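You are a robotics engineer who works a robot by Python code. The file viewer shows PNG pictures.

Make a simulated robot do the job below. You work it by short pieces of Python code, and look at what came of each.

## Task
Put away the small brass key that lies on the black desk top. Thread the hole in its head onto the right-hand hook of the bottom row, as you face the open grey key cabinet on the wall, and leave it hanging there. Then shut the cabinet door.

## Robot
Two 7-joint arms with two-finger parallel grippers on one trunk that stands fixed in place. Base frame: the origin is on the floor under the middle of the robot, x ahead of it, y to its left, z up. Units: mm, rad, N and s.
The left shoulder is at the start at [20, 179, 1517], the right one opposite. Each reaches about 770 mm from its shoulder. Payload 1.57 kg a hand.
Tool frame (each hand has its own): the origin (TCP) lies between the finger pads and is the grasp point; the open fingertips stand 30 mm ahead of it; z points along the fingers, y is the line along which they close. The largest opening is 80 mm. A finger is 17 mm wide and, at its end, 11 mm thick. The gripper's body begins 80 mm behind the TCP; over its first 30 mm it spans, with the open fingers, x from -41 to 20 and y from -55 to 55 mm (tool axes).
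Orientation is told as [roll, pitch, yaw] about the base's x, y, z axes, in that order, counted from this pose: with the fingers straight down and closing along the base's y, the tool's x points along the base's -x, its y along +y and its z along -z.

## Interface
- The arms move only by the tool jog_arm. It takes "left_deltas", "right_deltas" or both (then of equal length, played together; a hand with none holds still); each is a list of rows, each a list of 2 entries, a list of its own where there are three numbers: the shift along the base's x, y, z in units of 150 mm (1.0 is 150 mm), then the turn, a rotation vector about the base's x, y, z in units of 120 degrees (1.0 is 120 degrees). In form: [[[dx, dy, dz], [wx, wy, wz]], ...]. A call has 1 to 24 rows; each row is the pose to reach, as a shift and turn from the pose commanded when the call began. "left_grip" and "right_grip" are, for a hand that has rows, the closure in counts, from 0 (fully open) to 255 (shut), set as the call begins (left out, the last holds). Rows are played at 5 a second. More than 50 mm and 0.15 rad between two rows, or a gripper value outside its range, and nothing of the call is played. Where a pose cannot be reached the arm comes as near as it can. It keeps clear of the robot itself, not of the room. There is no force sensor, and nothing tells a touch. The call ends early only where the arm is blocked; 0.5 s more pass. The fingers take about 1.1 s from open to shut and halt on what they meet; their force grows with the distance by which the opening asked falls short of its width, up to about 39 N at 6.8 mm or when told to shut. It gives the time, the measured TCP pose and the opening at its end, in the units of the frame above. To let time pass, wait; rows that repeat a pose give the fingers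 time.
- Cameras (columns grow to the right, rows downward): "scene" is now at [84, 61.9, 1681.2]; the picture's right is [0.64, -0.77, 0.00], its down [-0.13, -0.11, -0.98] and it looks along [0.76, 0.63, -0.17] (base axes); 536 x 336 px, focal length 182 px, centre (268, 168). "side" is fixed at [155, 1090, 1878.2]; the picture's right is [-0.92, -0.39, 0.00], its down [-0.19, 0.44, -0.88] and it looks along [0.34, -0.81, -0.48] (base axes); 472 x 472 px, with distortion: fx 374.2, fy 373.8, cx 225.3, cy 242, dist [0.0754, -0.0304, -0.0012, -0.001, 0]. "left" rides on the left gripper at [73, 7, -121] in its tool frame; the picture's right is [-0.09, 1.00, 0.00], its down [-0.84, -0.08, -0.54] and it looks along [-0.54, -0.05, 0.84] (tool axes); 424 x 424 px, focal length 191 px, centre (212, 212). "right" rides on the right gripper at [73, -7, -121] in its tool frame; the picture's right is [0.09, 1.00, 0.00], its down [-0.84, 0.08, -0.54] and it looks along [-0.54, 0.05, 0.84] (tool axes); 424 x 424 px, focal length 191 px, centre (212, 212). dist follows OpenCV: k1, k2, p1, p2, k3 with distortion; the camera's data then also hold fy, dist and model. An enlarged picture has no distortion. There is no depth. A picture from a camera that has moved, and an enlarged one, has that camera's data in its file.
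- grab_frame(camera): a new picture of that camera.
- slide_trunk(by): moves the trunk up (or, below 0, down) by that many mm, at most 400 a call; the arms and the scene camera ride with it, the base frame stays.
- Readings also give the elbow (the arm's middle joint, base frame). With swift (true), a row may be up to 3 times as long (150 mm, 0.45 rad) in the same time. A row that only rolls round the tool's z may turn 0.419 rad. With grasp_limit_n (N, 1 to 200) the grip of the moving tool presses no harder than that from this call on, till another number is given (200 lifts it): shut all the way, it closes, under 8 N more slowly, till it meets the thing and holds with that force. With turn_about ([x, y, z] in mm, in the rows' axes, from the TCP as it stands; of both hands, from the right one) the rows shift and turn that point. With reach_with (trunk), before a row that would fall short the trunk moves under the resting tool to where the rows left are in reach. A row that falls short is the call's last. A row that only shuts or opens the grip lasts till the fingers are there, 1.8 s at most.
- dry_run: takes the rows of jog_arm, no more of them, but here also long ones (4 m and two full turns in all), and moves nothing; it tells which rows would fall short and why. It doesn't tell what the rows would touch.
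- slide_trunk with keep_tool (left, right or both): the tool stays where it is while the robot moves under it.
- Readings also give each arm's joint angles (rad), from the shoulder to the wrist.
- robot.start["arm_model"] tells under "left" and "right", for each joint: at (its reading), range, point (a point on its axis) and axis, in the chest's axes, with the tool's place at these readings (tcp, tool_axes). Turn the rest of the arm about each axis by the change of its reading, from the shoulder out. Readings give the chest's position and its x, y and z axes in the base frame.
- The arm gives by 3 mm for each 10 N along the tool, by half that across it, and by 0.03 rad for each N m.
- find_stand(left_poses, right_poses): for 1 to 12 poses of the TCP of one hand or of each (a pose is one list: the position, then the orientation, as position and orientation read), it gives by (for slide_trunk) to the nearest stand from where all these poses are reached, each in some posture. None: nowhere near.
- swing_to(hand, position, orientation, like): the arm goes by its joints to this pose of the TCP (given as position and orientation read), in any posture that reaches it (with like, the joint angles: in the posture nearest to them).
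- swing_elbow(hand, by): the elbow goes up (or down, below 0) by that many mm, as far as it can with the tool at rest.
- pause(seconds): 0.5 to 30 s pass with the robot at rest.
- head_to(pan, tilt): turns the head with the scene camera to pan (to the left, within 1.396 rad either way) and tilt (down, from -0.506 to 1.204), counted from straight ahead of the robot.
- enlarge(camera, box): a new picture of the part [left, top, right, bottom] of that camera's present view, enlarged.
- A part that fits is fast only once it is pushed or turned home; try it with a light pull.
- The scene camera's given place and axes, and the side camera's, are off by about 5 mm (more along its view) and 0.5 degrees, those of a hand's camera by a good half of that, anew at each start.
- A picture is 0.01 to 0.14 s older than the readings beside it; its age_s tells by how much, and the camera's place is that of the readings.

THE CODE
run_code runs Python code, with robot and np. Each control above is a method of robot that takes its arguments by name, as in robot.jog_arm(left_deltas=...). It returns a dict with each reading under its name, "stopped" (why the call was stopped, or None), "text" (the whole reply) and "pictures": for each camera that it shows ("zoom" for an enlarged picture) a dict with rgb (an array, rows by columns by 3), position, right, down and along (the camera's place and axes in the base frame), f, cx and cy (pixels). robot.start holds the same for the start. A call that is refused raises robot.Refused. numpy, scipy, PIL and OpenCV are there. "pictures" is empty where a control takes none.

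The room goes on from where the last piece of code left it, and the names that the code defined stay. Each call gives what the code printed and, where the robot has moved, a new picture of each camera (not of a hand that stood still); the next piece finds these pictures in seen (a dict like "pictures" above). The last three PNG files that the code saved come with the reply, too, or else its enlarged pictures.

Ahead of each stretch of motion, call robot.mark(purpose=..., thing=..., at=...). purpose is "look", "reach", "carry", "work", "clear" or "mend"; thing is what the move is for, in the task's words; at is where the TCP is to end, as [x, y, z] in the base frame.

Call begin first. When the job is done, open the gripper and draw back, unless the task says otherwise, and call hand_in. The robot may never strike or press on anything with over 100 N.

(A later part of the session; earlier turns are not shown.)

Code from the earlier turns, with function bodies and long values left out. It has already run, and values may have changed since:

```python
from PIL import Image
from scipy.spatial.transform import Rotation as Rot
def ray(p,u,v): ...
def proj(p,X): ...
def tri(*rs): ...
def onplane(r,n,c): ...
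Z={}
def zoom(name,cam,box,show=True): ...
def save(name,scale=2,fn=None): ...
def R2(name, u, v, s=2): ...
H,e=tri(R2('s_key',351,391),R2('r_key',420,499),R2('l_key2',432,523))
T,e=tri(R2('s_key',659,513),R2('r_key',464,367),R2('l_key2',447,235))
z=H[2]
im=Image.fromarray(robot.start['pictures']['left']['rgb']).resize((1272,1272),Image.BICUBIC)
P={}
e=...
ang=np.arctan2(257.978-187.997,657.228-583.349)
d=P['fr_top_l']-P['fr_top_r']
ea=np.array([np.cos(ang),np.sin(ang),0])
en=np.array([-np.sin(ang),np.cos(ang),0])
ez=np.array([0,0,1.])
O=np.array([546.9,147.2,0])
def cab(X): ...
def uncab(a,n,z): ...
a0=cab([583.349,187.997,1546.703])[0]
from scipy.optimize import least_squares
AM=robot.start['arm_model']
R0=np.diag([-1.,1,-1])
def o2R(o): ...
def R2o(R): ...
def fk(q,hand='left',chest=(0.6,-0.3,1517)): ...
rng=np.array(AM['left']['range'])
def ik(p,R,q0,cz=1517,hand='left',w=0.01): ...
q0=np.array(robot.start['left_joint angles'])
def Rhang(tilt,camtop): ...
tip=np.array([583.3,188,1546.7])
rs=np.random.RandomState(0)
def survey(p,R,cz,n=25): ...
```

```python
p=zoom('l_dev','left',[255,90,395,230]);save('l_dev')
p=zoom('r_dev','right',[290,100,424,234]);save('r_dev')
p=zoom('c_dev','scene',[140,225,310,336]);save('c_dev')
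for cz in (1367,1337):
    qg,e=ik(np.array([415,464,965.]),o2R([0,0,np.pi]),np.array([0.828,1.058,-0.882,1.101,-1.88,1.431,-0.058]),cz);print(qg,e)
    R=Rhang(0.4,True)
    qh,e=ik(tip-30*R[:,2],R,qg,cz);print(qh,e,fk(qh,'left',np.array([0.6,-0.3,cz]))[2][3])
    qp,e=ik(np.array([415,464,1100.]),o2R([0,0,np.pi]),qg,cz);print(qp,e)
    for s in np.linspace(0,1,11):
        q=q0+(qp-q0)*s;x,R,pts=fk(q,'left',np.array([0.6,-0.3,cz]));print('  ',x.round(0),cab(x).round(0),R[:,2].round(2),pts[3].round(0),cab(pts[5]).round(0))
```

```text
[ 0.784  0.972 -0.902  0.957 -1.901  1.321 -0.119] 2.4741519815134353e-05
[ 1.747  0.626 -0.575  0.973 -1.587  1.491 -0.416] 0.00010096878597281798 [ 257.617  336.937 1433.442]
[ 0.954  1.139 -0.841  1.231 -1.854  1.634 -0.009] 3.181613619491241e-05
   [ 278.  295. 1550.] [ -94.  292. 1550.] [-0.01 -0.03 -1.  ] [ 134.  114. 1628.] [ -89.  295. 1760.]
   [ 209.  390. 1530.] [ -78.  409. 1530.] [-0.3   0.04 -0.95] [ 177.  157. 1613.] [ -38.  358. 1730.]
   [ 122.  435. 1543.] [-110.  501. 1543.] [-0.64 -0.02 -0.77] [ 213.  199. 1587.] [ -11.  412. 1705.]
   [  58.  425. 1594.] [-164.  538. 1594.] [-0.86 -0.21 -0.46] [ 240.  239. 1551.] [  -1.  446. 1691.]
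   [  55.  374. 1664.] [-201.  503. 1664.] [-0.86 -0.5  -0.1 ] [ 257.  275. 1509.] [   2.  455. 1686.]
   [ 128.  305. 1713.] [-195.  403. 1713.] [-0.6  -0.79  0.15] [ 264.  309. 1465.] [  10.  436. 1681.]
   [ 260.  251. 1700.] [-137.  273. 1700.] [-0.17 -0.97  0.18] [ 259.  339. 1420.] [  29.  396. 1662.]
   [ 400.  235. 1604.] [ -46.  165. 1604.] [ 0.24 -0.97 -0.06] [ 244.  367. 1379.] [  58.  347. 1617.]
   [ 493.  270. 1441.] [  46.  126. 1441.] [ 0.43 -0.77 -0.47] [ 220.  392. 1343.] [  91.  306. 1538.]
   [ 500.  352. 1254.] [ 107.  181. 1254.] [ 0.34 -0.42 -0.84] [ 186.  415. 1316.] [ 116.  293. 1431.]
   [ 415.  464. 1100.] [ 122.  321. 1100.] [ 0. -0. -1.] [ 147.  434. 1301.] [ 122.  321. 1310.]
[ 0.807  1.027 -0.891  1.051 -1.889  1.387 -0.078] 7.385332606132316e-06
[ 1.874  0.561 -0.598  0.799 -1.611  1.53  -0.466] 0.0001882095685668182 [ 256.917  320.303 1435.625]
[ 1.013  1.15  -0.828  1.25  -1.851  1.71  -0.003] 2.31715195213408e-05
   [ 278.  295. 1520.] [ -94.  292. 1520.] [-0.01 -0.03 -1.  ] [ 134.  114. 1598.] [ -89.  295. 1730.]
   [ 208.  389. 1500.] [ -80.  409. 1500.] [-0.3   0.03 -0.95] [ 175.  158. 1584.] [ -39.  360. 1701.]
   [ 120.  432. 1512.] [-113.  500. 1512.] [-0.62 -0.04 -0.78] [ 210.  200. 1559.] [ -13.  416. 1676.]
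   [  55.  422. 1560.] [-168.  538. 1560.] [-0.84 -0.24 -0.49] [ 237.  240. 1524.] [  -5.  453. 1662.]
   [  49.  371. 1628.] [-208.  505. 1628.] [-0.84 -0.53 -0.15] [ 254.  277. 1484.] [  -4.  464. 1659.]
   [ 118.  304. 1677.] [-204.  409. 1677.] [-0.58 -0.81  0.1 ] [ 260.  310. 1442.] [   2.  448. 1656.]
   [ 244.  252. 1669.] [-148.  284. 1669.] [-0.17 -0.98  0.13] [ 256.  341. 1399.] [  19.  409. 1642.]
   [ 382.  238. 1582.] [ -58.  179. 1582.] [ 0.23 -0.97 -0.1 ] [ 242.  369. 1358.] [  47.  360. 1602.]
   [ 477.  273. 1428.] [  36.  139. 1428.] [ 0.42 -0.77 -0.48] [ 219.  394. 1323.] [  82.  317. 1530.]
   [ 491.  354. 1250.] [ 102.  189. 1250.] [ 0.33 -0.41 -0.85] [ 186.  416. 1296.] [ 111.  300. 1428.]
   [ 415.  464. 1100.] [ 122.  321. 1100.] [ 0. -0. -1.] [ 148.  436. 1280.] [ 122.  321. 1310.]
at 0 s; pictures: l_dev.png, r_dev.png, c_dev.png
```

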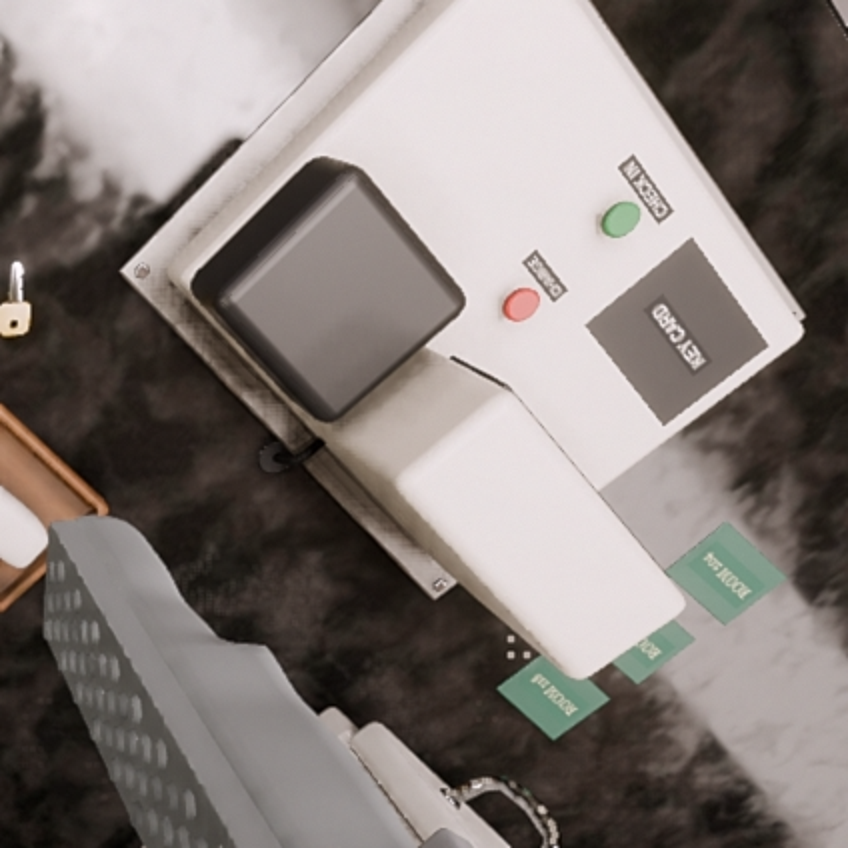

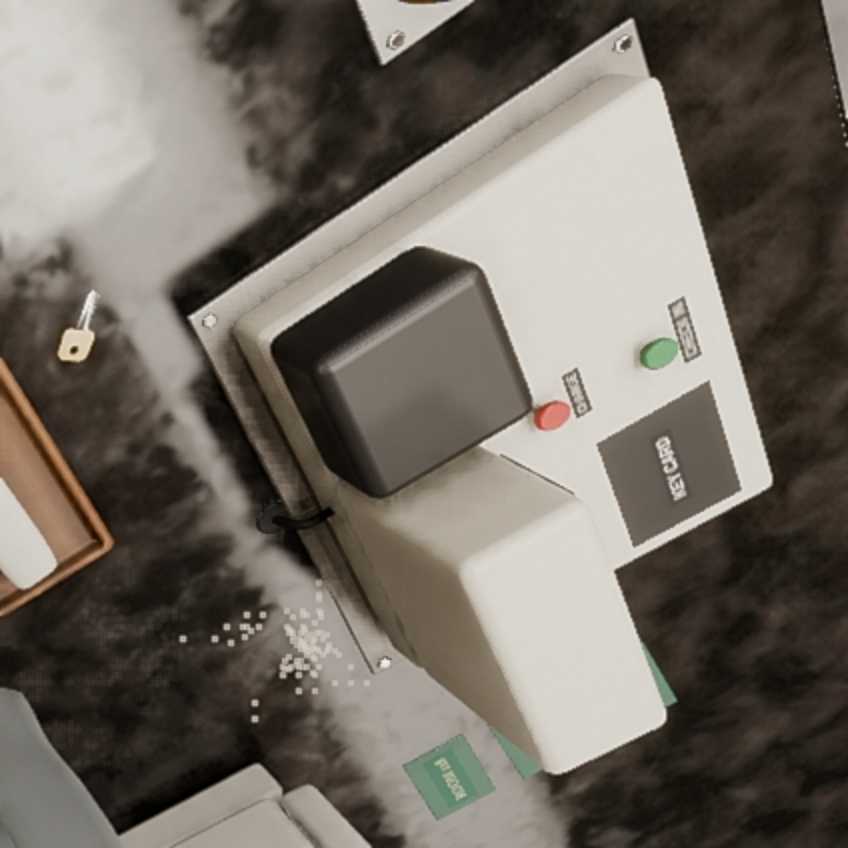

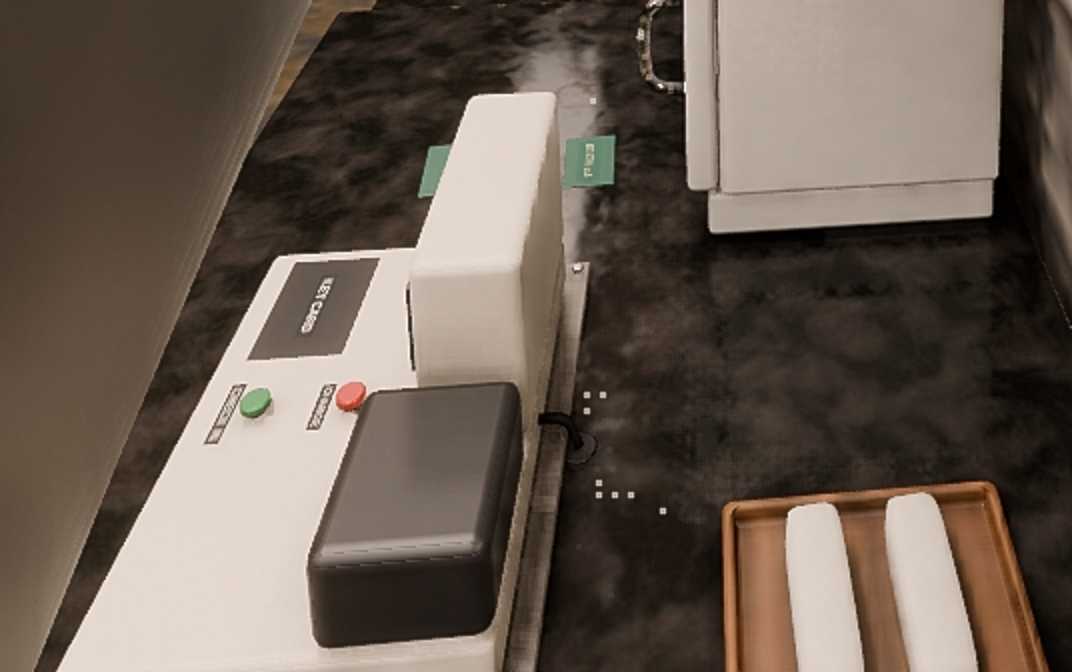

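```python
for nm,a,b,c in [('base corner',(122,271),(189,318),None),('base corner2',(437,600),(376,673),(590,263)),('box top near',(222,298),(322,370),(482,548)),('box top 2',(330,420),(380,495),(515,385)),('tower near',(400,483),(463,566),(517,270)),('tower far',(580,678),(555,772),(555,95)),('tray corner',(107,512),(112,545),(724,503))]:
    rs_=[R2('l_dev',*a),R2('r_dev',*b)]
    if c: rs_.append(R2('c_dev',*c))
    X,e=tri(*rs_);print(nm,X,cab(X),e)
print('key',cab([415,464,935]))
st=robot.start
def rows_to(p0,R0_,wps):
    return [[list(map(float,(np.array(p)-p0)/150)),list(map(float,Rot.from_matrix(R@R0_.T).as_rotvec()/np.radians(120)))] for p,R in wps]
pL=np.array(st['left_position']);RL=o2R(st['left_orientation'])
wps=[(pL+(np.array([415,464,1100.])-pL)*s,o2R([0,0,-3.1*s])) for s in np.linspace(0,1,13)[1:]]
print(robot.dry_run(left_deltas=rows_to(pL,RL,wps))['text'])
wps=[(pL+(np.array([415,464,1100.])-pL)*s,o2R([0,0,0])) for s in np.linspace(0,1,13)[1:]]
print(robot.dry_run(left_deltas=rows_to(pL,RL,wps))['text'])
R=Rhang(0.4,True)
print(robot.find_stand(left_poses=[[415,464,965,0,0,3.14],list(tip-30*R[:,2])+list(R2o(R))])['text'])
```

```text
base corner [395.765 545.318 920.069] [164.06  392.968 920.069] [0.44, 0.44]
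base corner2 [689.728 842.035 900.976] [581.527 406.228 900.976] [1.77, 5.34, 6.11]
box top near [ 399.25   586.289 1016.343] [ 194.765  420.317 1016.343] [2.05, 5.33, 5.24]
box top 2 [ 484.296  669.783 1017.836] [ 313.927  422.448 1017.836] [0.68, 3.85, 4.48]
tower near [ 502.565  687.919 1092.567] [ 339.663  423.05  1092.567] [0.95, 5.21, 5.4]
tower far [ 653.634  837.294 1100.947] [ 552.063  427.608 1100.947] [1.48, 3.96, 5.11]
tray corner [579.278 549.804 922.31 ] [300.375 270.025 922.31 ] [1.17, 4.1, 3.87]
key [122.102 320.704 935.   ]
every row is in reach
every row is in reach
by: None
at 0 s; pictures: scene, side
```

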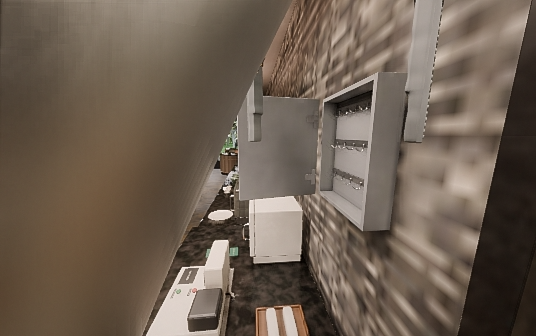

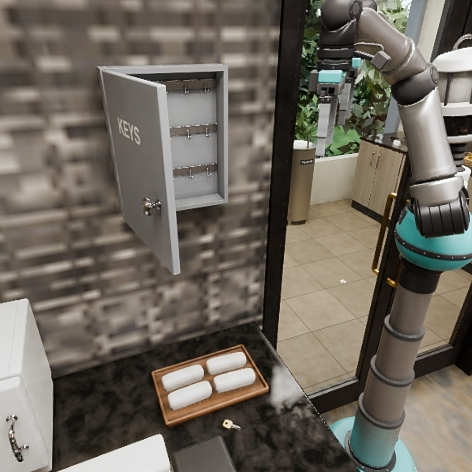

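```python
def evalpath(qa,qb,cz,verbose=False):
    ch=np.array([0.6,-0.3,cz]);xs=[];ang=0;Rp=None
    for s in np.linspace(0,1,21):
        x,R,pts=fk(qa+(qb-qa)*s,'left',ch);xs.append(x)
        if Rp is not None: ang+=Rot.from_matrix(R@Rp.T).magnitude()
        Rp=R
        if verbose and round(s*20)%2==0: print('  ',x.round(0),cab(x).round(0),R[:,2].round(2),pts[3].round(0),cab(pts[5]).round(0))
    xs=np.array(xs);d=xs[-1]-xs[0];L=np.linalg.norm(d);d/=L
    t=np.clip((xs-xs[0])@d,0,L);dev=np.linalg.norm(xs-xs[0]-np.outer(t,d),axis=1).max()
    return round(dev),round(np.linalg.norm(np.diff(xs,axis=0),axis=1).sum()),round(L),round(ang,2)
for cz in (1517,1337):
  for nm,yaw,seed in [('Bpi',np.pi,[0.66,0.7,0.0,1.1,0.5,-1.8,2.7]),('Bpi_in',np.pi,[0.8,0.3,0.7,1.1,-0.3,-1.8,2.35]),('B0',0,[0.66,0.95,-0.5,1.1,1.03,-1.57,-0.12]),('B0in',0,[0.8,0.3,0.7,1.1,-0.3,-1.8,-0.8]),("B'",np.pi,[0.83,1.06,-0.88,1.1,-1.88,1.43,-0.06]),('A',np.pi,[1.16,0.07,1.46,1.1,2.0,1.5,-1.17])]:
    qp,e=ik(np.array([400,450,1080.]),o2R([0,0,yaw]),np.array(seed),cz)
    print(cz,nm,qp,round(e,3),evalpath(q0,qp,cz,nm=='Bpi'))
print(robot.find_stand(left_poses=[[415,464,950,0,0,3.14]])['text'])
R=Rhang(0.4,True)
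print(robot.find_stand(left_poses=[list(tip-30*R[:,2])+list(R2o(R))])['text'])
```

```text
[ 278.  295. 1700.] [ -94.  292. 1700.] [-0.01 -0.03 -1.  ] [ 134.  114. 1778.] [ -89.  295. 1910.]
   [ 313.  415. 1665.] [  14.  355. 1665.] [-0.03  0.31 -0.95] [ 190.  141. 1753.] [ -26.  305. 1865.]
   [ 319.  527. 1660.] [  95.  432. 1660.] [-0.14  0.64 -0.75] [ 237.  168. 1713.] [  24.  314. 1818.]
   [ 322.  610. 1690.] [ 155.  491. 1690.] [-0.23  0.89 -0.38] [ 274.  195. 1663.] [  62.  321. 1771.]
   [ 354.  649. 1739.] [ 205.  497. 1739.] [-0.18  0.98  0.07] [ 296.  220. 1605.] [  90.  322. 1724.]
   [ 431.  643. 1768.] [ 257.  439. 1768.] [0.1  0.89 0.44] [ 305.  243. 1545.] [ 113.  317. 1675.]
   [ 538.  600. 1732.] [ 305.  334. 1732.] [0.52 0.67 0.54] [ 298.  266. 1484.] [ 130.  308. 1619.]
   [ 630.  541. 1609.] [ 331.  229. 1609.] [0.88 0.39 0.27] [ 277.  287. 1428.] [ 140.  297. 1553.]
   [ 650.  488. 1420.] [ 310.  176. 1420.] [ 0.95  0.16 -0.26] [ 244.  307. 1379.] [ 142.  290. 1473.]
   [ 569.  457. 1221.] [ 229.  209. 1221.] [ 0.63  0.02 -0.78] [ 202.  326. 1341.] [ 130.  296. 1384.]
   [ 400.  450. 1080.] [ 102.  321. 1080.] [ 0. -0. -1.] [ 152.  344. 1315.] [ 102.  321. 1290.]
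1517 Bpi [ 0.46   0.599  0.06   1.001  0.498 -1.57   2.789] 0.0 (392, 1417, 650, 5.42)
1517 Bpi_in [ 0.629  0.242  0.763  1.001 -0.27  -1.619  2.373] 0.0 (379, 1215, 650, 4.89)
1517 B0 [ 0.543  0.862 -0.525  1.002  0.993 -1.372 -0.138] 0.0 (385, 1669, 650, 6.62)
1517 B0in [ 0.63   0.242  0.764  1.002 -0.272 -1.619 -0.769] 0.0 (379, 1214, 650, 6.55)
1517 B' [ 0.694  0.966 -0.912  1.    -1.904  1.237 -0.071] 0.0 (280, 1673, 650, 5.45)
1517 A [ 1.017  0.071  1.544  1.     2.08   1.336 -1.125] 0.0 (136, 724, 650, 3.16)
   [ 278.  295. 1520.] [ -94.  292. 1520.] [-0.01 -0.03 -1.  ] [ 134.  114. 1598.] [ -89.  295. 1730.]
   [ 308.  429. 1479.] [  20.  369. 1479.] [ 0.01  0.29 -0.96] [ 187.  149. 1576.] [ -23.  327. 1680.]
   [ 294.  556. 1470.] [  97.  471. 1470.] [-0.1   0.63 -0.77] [ 231.  183. 1540.] [  21.  360. 1632.]
   [ 262.  650. 1508.] [ 139.  561. 1508.] [-0.25  0.89 -0.39] [ 265.  217. 1493.] [  49.  390. 1591.]
   [ 255.  691. 1583.] [ 162.  595. 1583.] [-0.26  0.96  0.11] [ 285.  248. 1440.] [  64.  411. 1560.]
   [ 306.  674. 1655.] [ 187.  548. 1655.] [-0.03  0.82  0.56] [ 292.  278. 1385.] [  73.  418. 1536.]
   [ 411.  616. 1667.] [ 223.  434. 1667.] [0.41 0.55 0.73] [ 284.  306. 1331.] [  82.  410. 1514.]
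   [ 525.  542. 1583.] [ 256.  302. 1583.] [0.85 0.24 0.47] [ 264.  332. 1282.] [  92.  388. 1483.]
   [ 582.  482. 1413.] [ 256.  219. 1413.] [ 0.99  0.02 -0.12] [ 233.  356. 1242.] [ 102.  360. 1438.]
   [ 538.  452. 1218.] [ 203.  228. 1218.] [ 0.68 -0.06 -0.73] [ 195.  378. 1212.] [ 108.  335. 1372.]
   [ 401.  452. 1079.] [ 104.  321. 1079.] [ 0. -0. -1.] [ 153.  398. 1195.] [ 104.  323. 1289.]
1337 Bpi [ 0.602  0.854 -0.042  1.364  0.793 -1.997  2.992] 0.037 (406, 1436, 484, 5.83)
1337 Bpi_in [ 1.005  0.1    0.962  1.377 -0.814 -1.997  2.02 ] 0.0 (349, 1046, 482, 4.86)
1337 B0 [ 0.698  1.083 -0.432  1.378  1.136 -1.798  0.024] 0.0 (425, 1660, 482, 6.67)
1337 B0in [ 1.005  0.1    0.963  1.377 -0.814 -1.997 -1.122] 0.0 (349, 1046, 482, 6.61)
1337 B' [ 0.915  1.205 -0.827  1.376 -1.81   1.644  0.077] 0.0 (270, 1402, 482, 4.77)
1337 A [ 1.292 -0.025  1.363  1.376  1.886  1.706 -1.301] 0.0 (75, 512, 482, 3.18)
by: -300.0
by: 0.0
at 0 s; pictures: scene, side
```

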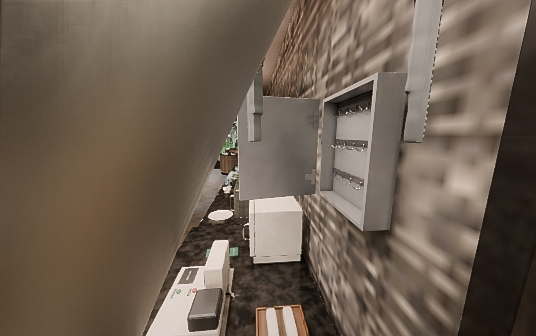

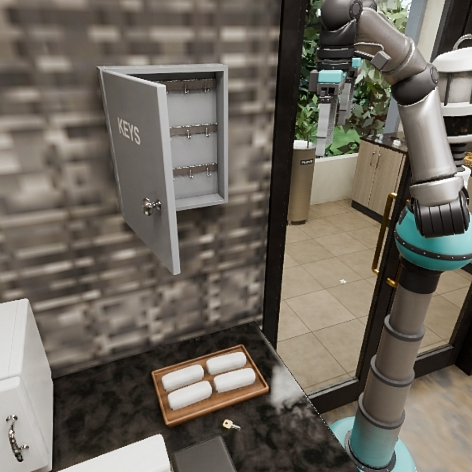

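```python
R=Rhang(0.4,True)
for cz in (1517,1420,1320):
    qa,e=ik(np.array([400,450,1100.]),o2R([0,0,np.pi]),np.array([1.16,0.07,1.46,1.1,2.0,1.5,-1.17]),cz);print(cz,'lift',qa,e)
    pre=tip-30*R[:,2]-70*R[:,2]
    for seed in ([1.13,0.62,-0.164,1.426,1.369,-1.463,2.717],[1.3,0.9,-0.64,1.43,1.72,-1.15,2.7],[1.885,1.057,-1.605,1.425,2.269,-0.783,2.531],[1.6,-0.3,1.4,1.42,2.6,1.9,-1.3]):
        qb,e=ik(pre,R,np.array(seed),cz);print(' ',qb,round(e,3),fk(qb,'left',np.array([0.6,-0.3,cz]))[2][3].round(0),evalpath(qa,qb,cz,seed[0]==1.3))
r=robot.dry_run(left_deltas=rows_to(pL,RL,[(np.array([350,380,1400.]),o2R([0,0,-1.55])),(np.array([415,464,1100.]),o2R([0,0,-3.1])),(np.array([430,400,1350.]),Rot.from_rotvec(Rot.from_matrix(R@o2R([0,0,np.pi]).T).as_rotvec()*0.5).as_matrix()@o2R([0,0,np.pi])),(pre,R),(tip-30*R[:,2],R)]))
print({k:v for k,v in r.items() if k!='pictures'})
```

```text
1517 lift [ 1.047  0.046  1.529  1.074  2.067  1.384 -1.156] 8.460171828627099e-06
  [ 1.127  0.74  -0.068  1.484  1.475 -1.575  2.744] 0.0 [ 228.  374. 1450.] (415, 1267, 537, 5.43)
   [ 400.  450. 1100.] [ 102.  321. 1100.] [ 0. -0. -1.] [ 272.  221. 1373.] [ 102.  321. 1310.]
   [ 415.  589. 1201.] [ 208.  411. 1201.] [ 0.09  0.48 -0.87] [ 273.  248. 1387.] [ 126.  351. 1384.]
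   [ 421.  686. 1347.] [ 279.  478. 1347.] [ 0.15  0.84 -0.53] [ 272.  274. 1402.] [ 136.  372. 1458.]
   [ 421.  723. 1513.] [ 305.  505. 1513.] [ 0.19  0.98 -0.07] [ 268.  298. 1416.] [ 134.  382. 1527.]
   [ 424.  696. 1671.] [ 288.  483. 1671.] [0.24 0.89 0.4 ] [ 262.  320. 1431.] [ 124.  383. 1588.]
   [ 436.  617. 1791.] [ 243.  417. 1791.] [0.33 0.59 0.74] [ 253.  341. 1445.] [ 108.  375. 1636.]
   [ 460.  509. 1855.] [ 185.  322. 1855.] [0.45 0.18 0.88] [ 243.  360. 1458.] [  91.  359. 1671.]
   [ 490.  398. 1855.] [ 131.  221. 1855.] [ 0.58 -0.23  0.78] [ 230.  377. 1469.] [  75.  340. 1692.]
   [ 519.  310. 1798.] [  91.  137. 1798.] [ 0.69 -0.54  0.48] [ 216.  394. 1479.] [  63.  319. 1697.]
   [ 532.  261. 1700.] [  68.   92. 1700.] [ 0.73 -0.69  0.05] [ 199.  409. 1488.] [  56.  302. 1688.]
   [ 520.  255. 1586.] [  54.   97. 1586.] [ 0.63 -0.67 -0.39] [ 181.  423. 1495.] [  55.  290. 1667.]
  [ 1.285  1.043 -0.568  1.484  1.834 -1.234  2.715] 0.0 [ 181.  423. 1495.] (448, 1409, 537, 5.58)
  [ 1.96   1.209 -1.57   1.484  2.288 -0.923  2.528] 0.0 [ 141.  441. 1566.] (450, 1642, 537, 5.75)
  [ 2.097 -0.196  1.756  1.484  2.17   1.997 -1.788] 0.0 [ 275.  150. 1659.] (70, 561, 537, 1.42)
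1420 lift [ 1.192 -0.017  1.435  1.307  1.969  1.59  -1.26 ] 2.7031045133499432e-05
  [ 1.519  0.671 -0.186  1.216  1.417 -1.705  2.764] 0.0 [ 253.  356. 1436.] (386, 1255, 537, 5.75)
   [ 400.  450. 1100.] [ 102.  321. 1100.] [ 0. -0. -1.] [ 293.  202. 1316.] [ 102.  321. 1310.]
   [ 424.  574. 1206.] [ 204.  394. 1206.] [ 0.1   0.49 -0.86] [ 296.  227. 1335.] [ 116.  334. 1387.]
   [ 431.  656. 1356.] [ 266.  449. 1356.] [ 0.16  0.85 -0.49] [ 297.  250. 1354.] [ 118.  343. 1460.]
   [ 428.  680. 1524.] [ 280.  469. 1524.] [ 0.19  0.98 -0.  ] [ 294.  272. 1373.] [ 110.  346. 1525.]
   [ 421.  642. 1680.] [ 249.  445. 1680.] [0.2  0.86 0.48] [ 289.  292. 1390.] [  95.  343. 1580.]
   [ 423.  555. 1795.] [ 190.  381. 1795.] [0.24 0.52 0.82] [ 281.  311. 1407.] [  78.  336. 1623.]
   [ 439.  445. 1851.] [ 126.  291. 1851.] [0.33 0.09 0.94] [ 272.  329. 1421.] [  63.  325. 1654.]
   [ 467.  340. 1845.] [  75.  195. 1845.] [ 0.47 -0.33  0.82] [ 260.  346. 1434.] [  51.  313. 1673.]
   [ 500.  267. 1786.] [  48.  119. 1786.] [ 0.61 -0.62  0.5 ] [ 247.  362. 1444.] [  45.  301. 1681.]
   [ 522.  239. 1692.] [  45.   83. 1692.] [ 0.68 -0.73  0.06] [ 232.  378. 1452.] [  47.  293. 1679.]
   [ 520.  255. 1586.] [  54.   97. 1586.] [ 0.63 -0.67 -0.39] [ 216.  393. 1458.] [  54.  290. 1667.]
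  [ 1.647  0.882 -0.629  1.216  1.758 -1.457  2.76 ] 0.0 [ 216.  393. 1458.] (403, 1360, 537, 5.87)
  [ 2.149  1.037 -1.544  1.216  2.284 -1.143  2.604] 0.0 [ 165.  415. 1515.] (402, 1567, 537, 6.0)
  [ 2.213 -0.125  1.649  1.215  2.196  1.997 -1.503] 0.0 [ 256.  171. 1593.] (79, 567, 537, 1.42)
1320 lift [ 1.354 -0.02   1.318  1.391  1.834  1.769 -1.317] 3.370022471688767e-05
  [ 2.009  0.52  -0.308  0.643  1.263 -1.768  2.601] 0.0 [ 242.  316. 1453.] (337, 1212, 537, 5.68)
   [ 400.  450. 1100.] [ 102.  321. 1100.] [ 0. -0. -1.] [ 307.  200. 1264.] [ 102.  321. 1310.]
   [ 435.  554. 1209.] [ 199.  372. 1209.] [ 0.12  0.5  -0.85] [ 309.  217. 1291.] [ 107.  313. 1389.]
   [ 455.  618. 1362.] [ 257.  405. 1362.] [ 0.21  0.86 -0.47] [ 308.  233. 1317.] [ 101.  304. 1461.]
   [ 461.  624. 1531.] [ 265.  405. 1531.] [0.25 0.97 0.04] [ 304.  247. 1342.] [  87.  294. 1522.]
   [ 459.  571. 1681.] [ 227.  369. 1681.] [0.27 0.81 0.52] [ 298.  261. 1365.] [  69.  284. 1572.]
   [ 460.  477. 1786.] [ 164.  299. 1786.] [0.3  0.45 0.84] [ 289.  274. 1387.] [  53.  274. 1610.]
   [ 473.  370. 1831.] [  99.  213. 1831.] [0.38 0.01 0.93] [ 279.  286. 1406.] [  41.  265. 1637.]
   [ 496.  279. 1818.] [  54.  130. 1818.] [ 0.5  -0.39  0.78] [ 267.  298. 1423.] [  34.  261. 1655.]
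   [ 522.  226. 1758.] [  36.   75. 1758.] [ 0.62 -0.65  0.45] [ 254.  310. 1438.] [  35.  263. 1665.]
   [ 534.  221. 1674.] [  41.   62. 1674.] [ 0.68 -0.73  0.02] [ 240.  322. 1450.] [  42.  272. 1668.]
   [ 520.  255. 1586.] [  54.   97. 1586.] [ 0.63 -0.67 -0.39] [ 226.  334. 1459.] [  54.  290. 1667.]
  [ 2.08   0.626 -0.728  0.643  1.644 -1.638  2.616] 0.0 [ 226.  334. 1459.] (335, 1276, 537, 5.77)
  [ 2.324  0.714 -1.553  0.643  2.314 -1.43   2.526] 0.0 [ 194.  348. 1484.] (310, 1401, 537, 5.82)
  [ 2.243  0.109  1.305  0.641  2.583  1.945 -1.035] 0.0 [ 240.  238. 1504.] (99, 584, 537, 1.42)
{'stopped': None, 'text': 'left hand would fall short: row 3, 4, 5 (row 3: joint 7 at its end (1 is at the shoulder); short by 73.0 mm and 1.658 rad; another posture of the arm reaches the last pose; with reach_with the robot looks for a place from which the rows are in reach)', 'left hand would fall short': 'row 3, 4, 5 (row 3: joint 7 at its end (1 is at the shoulder); short by 73.0 mm and 1.658 rad; another posture of the arm reaches the last pose; with reach_with the robot looks for a place from which the rows are in reach)'}
at 0 s; pictures: scene, side
```

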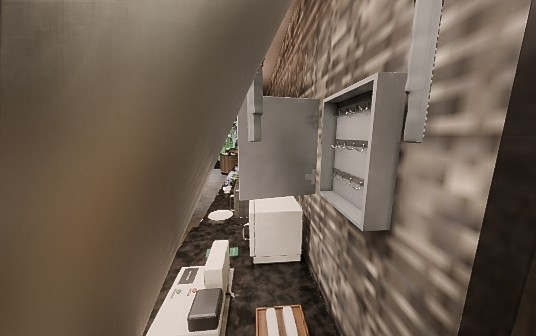

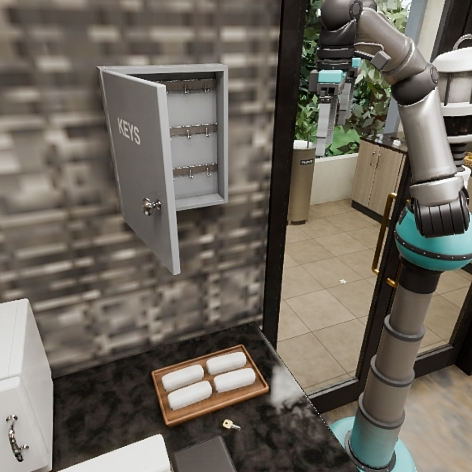

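```python
def Rh(tilt,head):  # head: degrees turned toward the robot's view from square-on
    f=Rot.from_rotvec(ez*np.radians(head)).apply(-en)
    z=f*np.cos(tilt)-ez*np.sin(tilt); x=f*np.sin(tilt)+ez*np.cos(tilt)
    return np.c_[x,np.cross(z,x),z]
def ikm(p,R,seed,cz):
    mid=rng.mean(1);half=(rng[:,1]-rng[:,0])/2
    def f(q):
        x,Rq,_=fk(q,'left',np.array([0.6,-0.3,cz]))
        m=np.minimum(q-rng[:,0],rng[:,1]-q)
        return np.r_[(x-p)/10,Rot.from_matrix(Rq@R.T).as_rotvec()*20,0.05*np.maximum(0,0.6-m)**2*4]
    s=least_squares(f,np.clip(seed,rng[:,0]+0.02,rng[:,1]-0.02),bounds=(rng[:,0]+0.001,rng[:,1]-0.001))
    return s.x,np.linalg.norm(s.fun[:6])
for cz in (1517,1420,1350):
  for tilt,head in [(0.4,0),(0.35,10),(0.3,15)]:
    R=Rh(tilt,head)
    for back in (60,0):
        q,e=ikm(tip-(30+back)*R[:,2]-12*R[:,0],R,np.array([2.2,-0.1,1.7,1.3,2.2,1.8,-1.6]),cz)
        print(cz,tilt,head,back,q.round(2),round(e,3),fk(q,'left',np.array([0.6,-0.3,cz]))[2][3].round(0))
def rows_un(p0,R0_,wps):
    out=[];prev=np.zeros(3)
    for p,R in wps:
        v=Rot.from_matrix(R@R0_.T).as_rotvec();n=np.linalg.norm(v)
        if n>1e-6:
            c=[v,v*(n-2*np.pi)/n];v=min(c,key=lambda u:np.linalg.norm(u-prev))
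        prev=v
        out.append([list(map(float,(np.array(p)-p0)/150)),list(map(float,v/np.radians(120)))])
    return out
def slerp(Ra,Rb,s): return Rot.from_rotvec(Rot.from_matrix(Rb@Ra.T).as_rotvec()*s).as_matrix()@Ra
Rg=o2R([0,0,np.pi])
for tilt,head in [(0.4,0),(0.35,10),(0.3,15)]:
    R=Rh(tilt,head);pre=tip-90*R[:,2]-12*R[:,0];lift=np.array([415,464,1100.])
    wps=[(np.array([350,380,1400.]),o2R([0,0,-1.55])),(lift,o2R([0,0,-3.1]))]+[(lift+(pre-lift)*s,slerp(Rg,R,s)) for s in (0.25,0.5,0.75,1)]+[(pre+70*R[:,2],R)]
    print(tilt,head,robot.dry_run(left_deltas=rows_un(pL,RL,wps))['text'])
```

```text
1517 0.4 0 60 [ 2.4  -0.06  2.23  1.51  1.76  1.63 -1.97] 0.0 [ 231.  185. 1720.]
1517 0.4 0 0 [ 2.29 -0.15  2.25  1.45  1.9   1.58 -1.93] 0.0 [ 252.  158. 1695.]
1517 0.35 10 60 [ 2.5  -0.17  2.28  1.78  1.87  1.5  -2.04] 0.0 [ 210.  152. 1738.]
1517 0.35 10 0 [ 2.38 -0.23  2.33  1.67  2.    1.43 -1.98] 0.0 [ 233.  133. 1712.]
1517 0.3 15 60 [ 2.54 -0.21  2.32  1.91  1.97  1.44 -2.1 ] 0.0 [ 201.  139. 1744.]
1517 0.3 15 0 [ 2.41 -0.26  2.37  1.78  2.1   1.37 -2.04] 0.0 [ 226.  122. 1717.]
1420 0.4 0 60 [ 2.51 -0.02  2.2   1.26  1.67  1.65 -1.68] 0.0 [ 206.  195. 1646.]
1420 0.4 0 0 [ 2.41 -0.11  2.21  1.23  1.8   1.58 -1.65] 0.0 [ 229.  170. 1625.]
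1420 0.35 10 60 [ 2.62 -0.17  2.22  1.57  1.75  1.5  -1.74] 0.0 [ 181.  152. 1663.]
1420 0.35 10 0 [ 2.52 -0.21  2.28  1.49  1.84  1.4  -1.71] 0.0 [ 204.  139. 1644.]
1420 0.3 15 60 [ 2.67 -0.23  2.26  1.72  1.82  1.42 -1.8 ] 0.0 [ 167.  134. 1669.]
1420 0.3 15 0 [ 2.57 -0.26  2.33  1.61  1.91  1.32 -1.76] 0.0 [ 193.  125. 1650.]
1350 0.4 0 60 [ 2.54  0.05  2.17  0.96  1.65  1.67 -1.42] 0.0 [ 199.  216. 1579.]
1350 0.4 0 0 [ 2.44 -0.04  2.16  0.96  1.77  1.6  -1.41] 0.0 [ 222.  191. 1562.]
1350 0.35 10 60 [ 2.64 -0.15  2.14  1.33  1.71  1.55 -1.5 ] 0.0 [ 175.  160. 1598.]
1350 0.35 10 0 [ 2.55 -0.18  2.22  1.26  1.77  1.43 -1.47] 0.0 [ 196.  150. 1583.]
1350 0.3 15 60 [ 2.7  -0.22  2.18  1.51  1.76  1.45 -1.56] 0.0 [ 159.  137. 1604.]
1350 0.3 15 0 [ 2.61 -0.23  2.27  1.4   1.81  1.32 -1.52] 0.0 [ 182.  133. 1590.]
0.4 0 every row is in reach
0.35 10 every row is in reach
0.3 15 every row is in reach
at 0 s; pictures: scene, side
```

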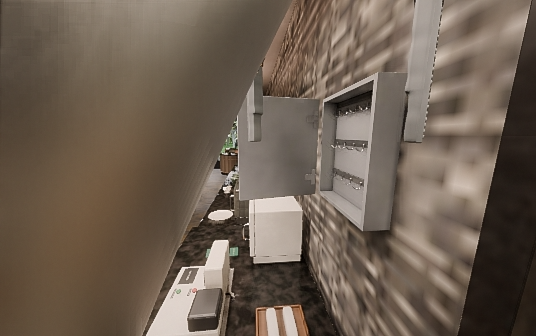

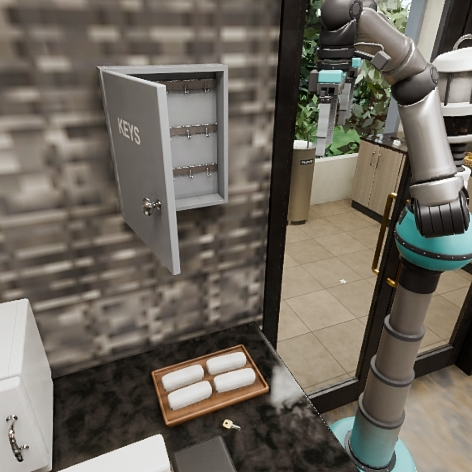

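```python
def show(r):
    for k in ('stopped','time','left_position','left_orientation','left_width','left_joint angles','left_elbow','chest position'): print(k,r.get(k))
robot.mark(purpose='reach',thing='small brass key',at=[412,464,1065])
r=robot.slide_trunk(by=-190);show(r)
p0=np.array(r['left_position']);R0c=o2R(r['left_orientation'])
goal=np.array([410,462,1065.])
N=24;u=np.linspace(0,1,N+1)[1:]
s=u # steady turn, within the row limit
sp=u*u*(3-2*u)
wps=[(p0+(goal-p0)*b,o2R(np.array(r['left_orientation'])*(1-a)+np.array([0,0,-np.pi])*a)) for a,b in zip(s,sp)]
rows=rows_un(p0,R0c,wps)
d=robot.dry_run(left_deltas=rows);print(d['text'])
if 'every row' in d['text']:
    r=robot.jog_arm(left_deltas=rows,left_grip=120);show(r)
    cmd_p,cmd_R=wps[-1]
```

```text
stopped None
time 2.9
left_position [275.7, 295.5, 1509.6]
left_orientation [-0.026, 0.005, 0.008]
left_width 79.9
left_joint angles [2.768, -0.316, 1.929, 1.267, 0.518, 2.007, 2.185]
left_elbow [131.9, 115.7, 1591.0]
chest position [-0.8, -0.8, 1328.0]
every row is in reach
stopped None
time 8.1
left_position [411.0, 461.7, 1064.3]
left_orientation [0.0, -0.002, -3.142]
left_width 42.0
left_joint angles [1.902, 0.195, 2.279, 1.253, 0.922, 1.014, -1.131]
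left_elbow [290.1, 257.4, 1404.6]
chest position [0.2, 0.4, 1328.9]
at 8 s; pictures: scene, right, left, side
```

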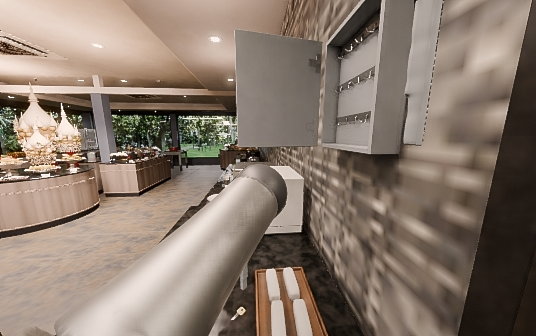

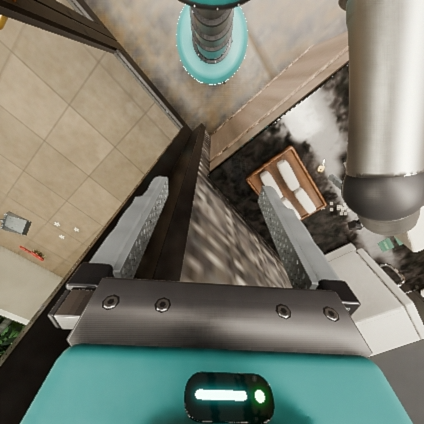

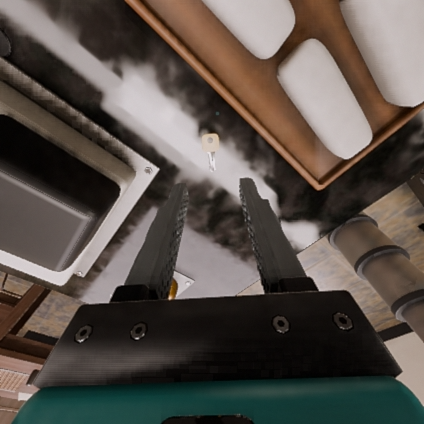

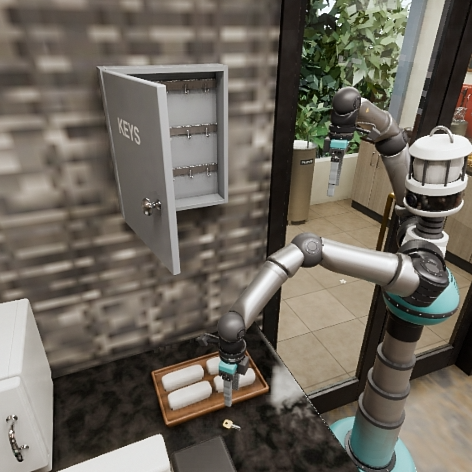

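```python
ST={}
ST['p1']=r
p=zoom('l1_key','left',[180,120,244,184]);save('l1_key')
p=zoom('l1_f','left',[150,125,280,255]);save('l1_f')
p=zoom('s1_key','side',[195,365,270,440]);save('s1_key')
print({k:v for k,v in Z['l1_key'].items() if k!='rgb'})
```

```text
{'position': array([ 486. ,  454.9, 1186.7]), 'right': array([-0.09 , -0.996,  0.001]), 'down': array([-0.835,  0.076,  0.545]), 'along': array([-0.543,  0.049, -0.838]), 'f': 1266.5, 'cx': 212.0, 'cy': 609.5, 'age_s': 0.013}
at 8 s; pictures: l1_key.png, l1_f.png, s1_key.png
```

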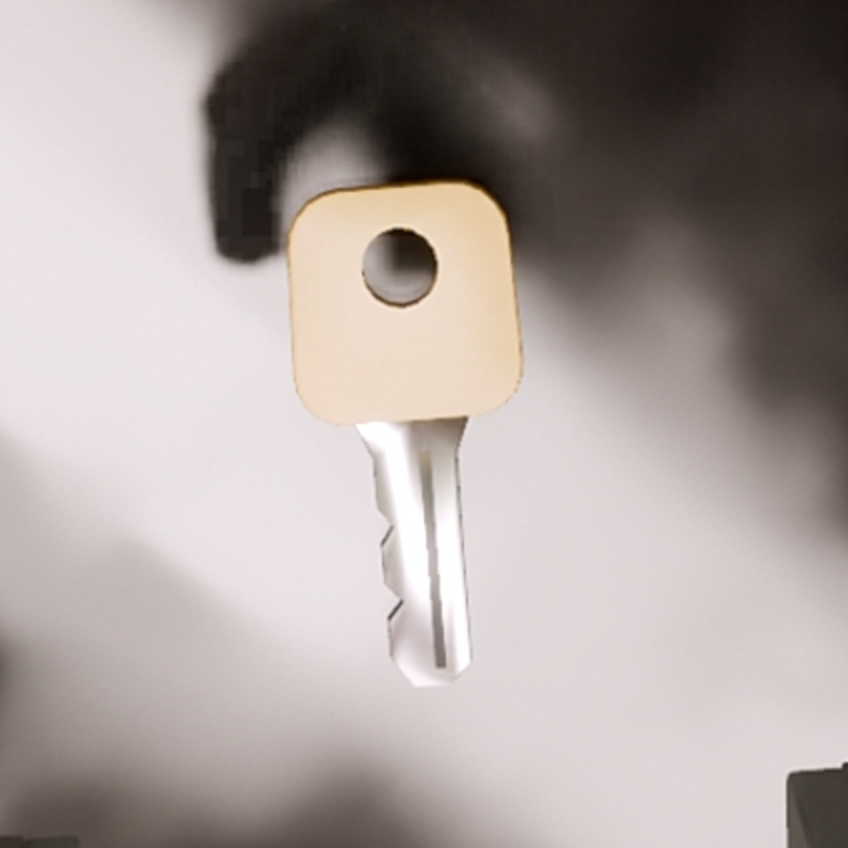

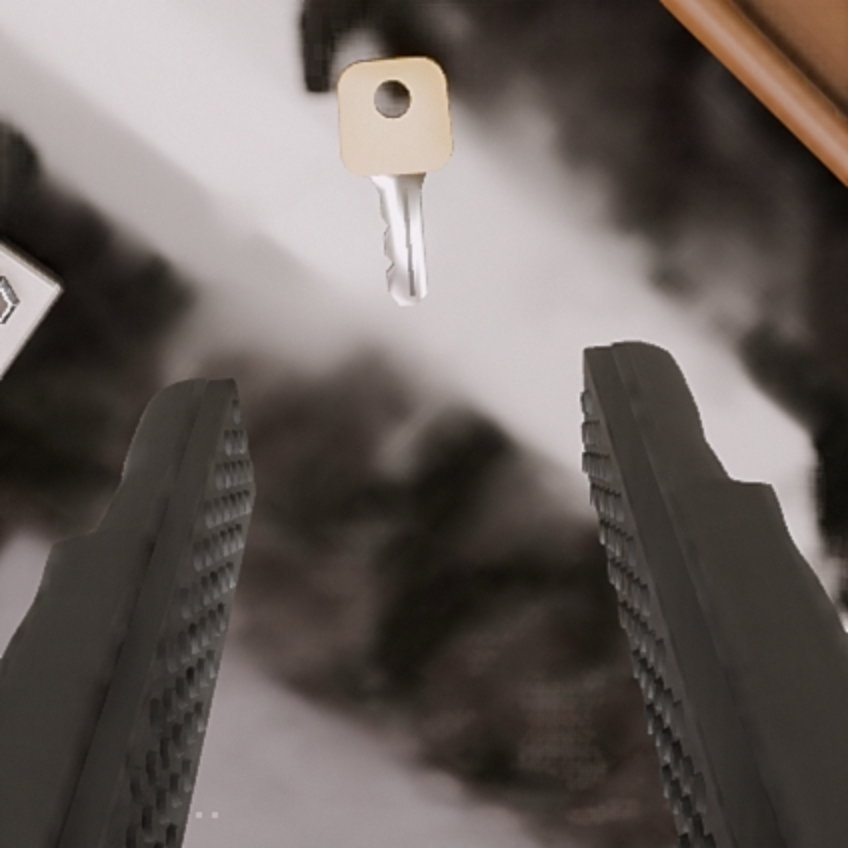

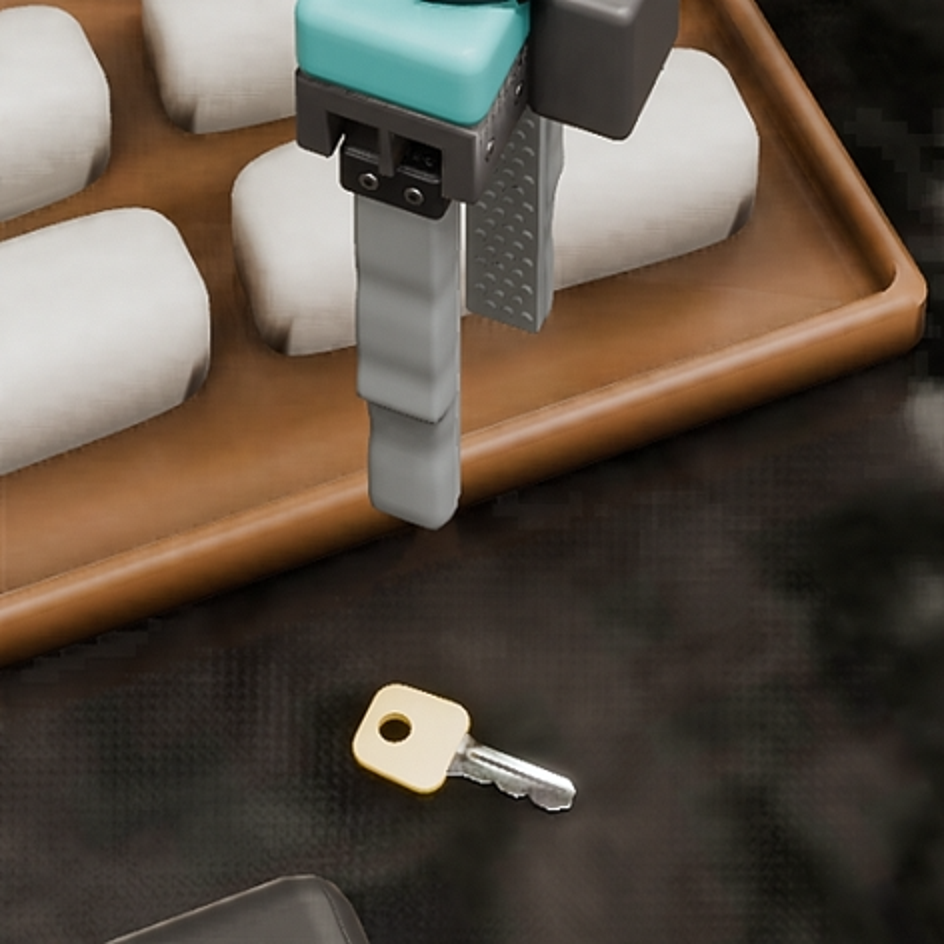

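```python
def pose(r): return np.array(r['left_position']),o2R(r['left_orientation'])
pT,RT=pose(ST['p1'])
print('cam in tool',RT.T@(Z['l1_key']['position']-pT),RT.T@Z['l1_key']['right'],RT.T@Z['l1_key']['down'],RT.T@Z['l1_key']['along'])
pT0,RT0=pose(robot.start)
print('cam in tool0',RT0.T@(Z['l_key']['position']-pT0),RT0.T@Z['l_key']['right'],RT0.T@Z['l_key']['down'],RT0.T@Z['l_key']['along'])
for x in (8.5,-8.5):
    for y in (-21,21):
        X=pT+RT@np.array([x,y,30]);print((x,y),proj(Z['l1_f'],X)*2,proj(Z['s1_key'],X)*2)
for uv in [(235,379),(256,495),(584,349),(582,468)]:
    o,d=R2('l1_f',*uv);print(uv,RT.T@(onplane((o,d),RT[:,2],RT[:,2]@pT+30)-pT))
h1=R2('l1_key',399.5,267)
print(tri(h1,R2('l_key2',432,523)),tri(h1,R2('r_key',420,499)),tri(h1,R2('s_key',351,391)))
print(tri(h1,R2('l_key2',432,523),R2('r_key',420,499),R2('s_key',351,391)))
# side camera shifted by the fingertip residual
Xf=pT+RT@np.array([0,21,30]);off=np.array([502,323.5])-proj(Z['s1_key'],Xf)*2;print('side off',off)
print(tri(h1,R2('s1_key',395-off[0],727-off[1])))
for z in (920,925,930):
    print(z,[onplane(R2('l1_key',*uv),ez,z).round(1) for uv in [(399.5,267),(362,267),(437,267),(288,255),(295,380),(512,235),(523,360),(395,183),(412,420),(433,686)]])
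```

```text
cam in tool [  74.758    6.769 -122.55 ] [-0.09   0.996 -0.001] [-0.836 -0.076 -0.544] [-0.542 -0.048  0.839]
cam in tool0 [  71.858    7.45  -120.034] [-0.092  0.996 -0.001] [-0.836 -0.077 -0.544] [-0.542 -0.049  0.839]
(8.5, -21) [239.905 375.628] [351.012 492.726]
(8.5, 21) [557.392 348.964] [428.374 338.897]
(-8.5, -21) [259.494 487.321] [426.54  520.145]
(-8.5, 21) [560.263 463.396] [501.824 364.512]
(235, 379) [  8.071 -21.736  30.   ]
(256, 495) [ -9.684 -21.687  30.   ]
(584, 349) [ 8.172 24.451 30.   ]
(582, 468) [-9.502 23.966 30.   ]
(array([427.103, 465.363, 922.637]), [3.12, 3.12]) (array([427.118, 464.114, 926.587]), [2.58, 2.58]) (array([424.443, 459.51 , 924.737]), [4.97, 4.97])
(array([424.21 , 463.326, 930.95 ]), [5.73, 3.47, 0.6, 6.08])
side off [ 37.007 -28.168]
(array([427.178, 462.363, 919.179]), [0.25, 0.25])
920 [array([427.6, 462.5, 920. ]), array([427.9, 466.3, 920. ]), array([427.2, 458.7, 920. ]), array([429.7, 473.6, 920. ]), array([417.4, 474.3, 920. ]), array([429.6, 451. , 920. ]), array([417.3, 450.7, 920. ]), array([435.6, 462.2, 920. ]), array([412.2, 462.6, 920. ]), array([383.1, 463. , 920. ])]
925 [array([428.7, 462.3, 925. ]), array([429., 466., 925.]), array([428.3, 458.6, 925. ]), array([430.8, 473.2, 925. ]), array([418.7, 473.9, 925. ]), array([430.7, 451. , 925. ]), array([418.6, 450.8, 925. ]), array([436.5, 462. , 925. ]), array([413.6, 462.5, 925. ]), array([385. , 462.9, 925. ])]
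930 [array([429.8, 462.2, 930. ]), array([430.1, 465.8, 930. ]), array([429.4, 458.6, 930. ]), array([431.8, 472.9, 930. ]), array([420. , 473.6, 930. ]), array([431.7, 451.1, 930. ]), array([419.9, 450.9, 930. ]), array([437.4, 461.9, 930. ]), array([415. , 462.4, 930. ]), array([386.9, 462.7, 930. ])]
at 8 s; pictures: none, as the robot has not moved
```

```python
CT=np.array([73,7,-121.])
Rc_t=np.c_[RT.T@Z['l1_key']['right'],RT.T@Z['l1_key']['down'],RT.T@Z['l1_key']['along']]
Rc_t=(Rc_t+np.c_[RT0.T@Z['l_key']['right'],RT0.T@Z['l_key']['down'],RT0.T@Z['l_key']['along']])/2
Rc_t=Rot.from_matrix(Rc_t).as_matrix()
def campose(p):
    R=Rot.from_matrix(np.c_[p['right'],p['down'],p['along']]@Rc_t.T).as_matrix()
    return p['position']-R@CT,R
print(campose(Z['l1_key']))
def ease(n): 
    u=np.linspace(0,1,n+1)[1:];return u*u*(3-2*u)
def shift(d,n,w=(0,0,0),**kw):
    d=np.array(d,float);w=np.array(w,float)
    rows=[[list(map(float,d*s/150)),list(map(float,w*s/np.radians(120)))] for s in ease(n)]
    return robot.jog_arm(left_deltas=rows,**kw)
robot.mark(purpose='reach',thing='small brass key',at=[422,464,950])
r=shift([9.5,1.9,-92],6);show(r);ST['p2']=r
p=zoom('l2_key','left',[165,130,265,230]);save('l2_key');print(campose(p))
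p=zoom('s2_key','side',[205,395,255,445]);save('s2_key')
```

```text
(array([ 412.762,  461.882, 1065.843]), array([[ 1.   ,  0.001, -0.002],
       [ 0.001, -1.   ,  0.   ],
       [-0.002, -0.   , -1.   ]]))
stopped None
time 9.7
left_position [421.2, 463.8, 973.0]
left_orientation [0.0, -0.002, -3.137]
left_width 42.0
left_joint angles [1.593, 0.211, 2.239, 1.049, 1.169, 1.014, -1.131]
left_elbow [300.0, 261.4, 1314.2]
chest position [0.1, -0.3, 1326.8]
(array([421.976, 465.112, 973.161]), array([[ 1.   ,  0.002,  0.001],
       [ 0.002, -1.   ,  0.002],
       [ 0.001, -0.002, -1.   ]]))
at 10 s; pictures: scene, left, side, l2_key.png, s2_key.png
```

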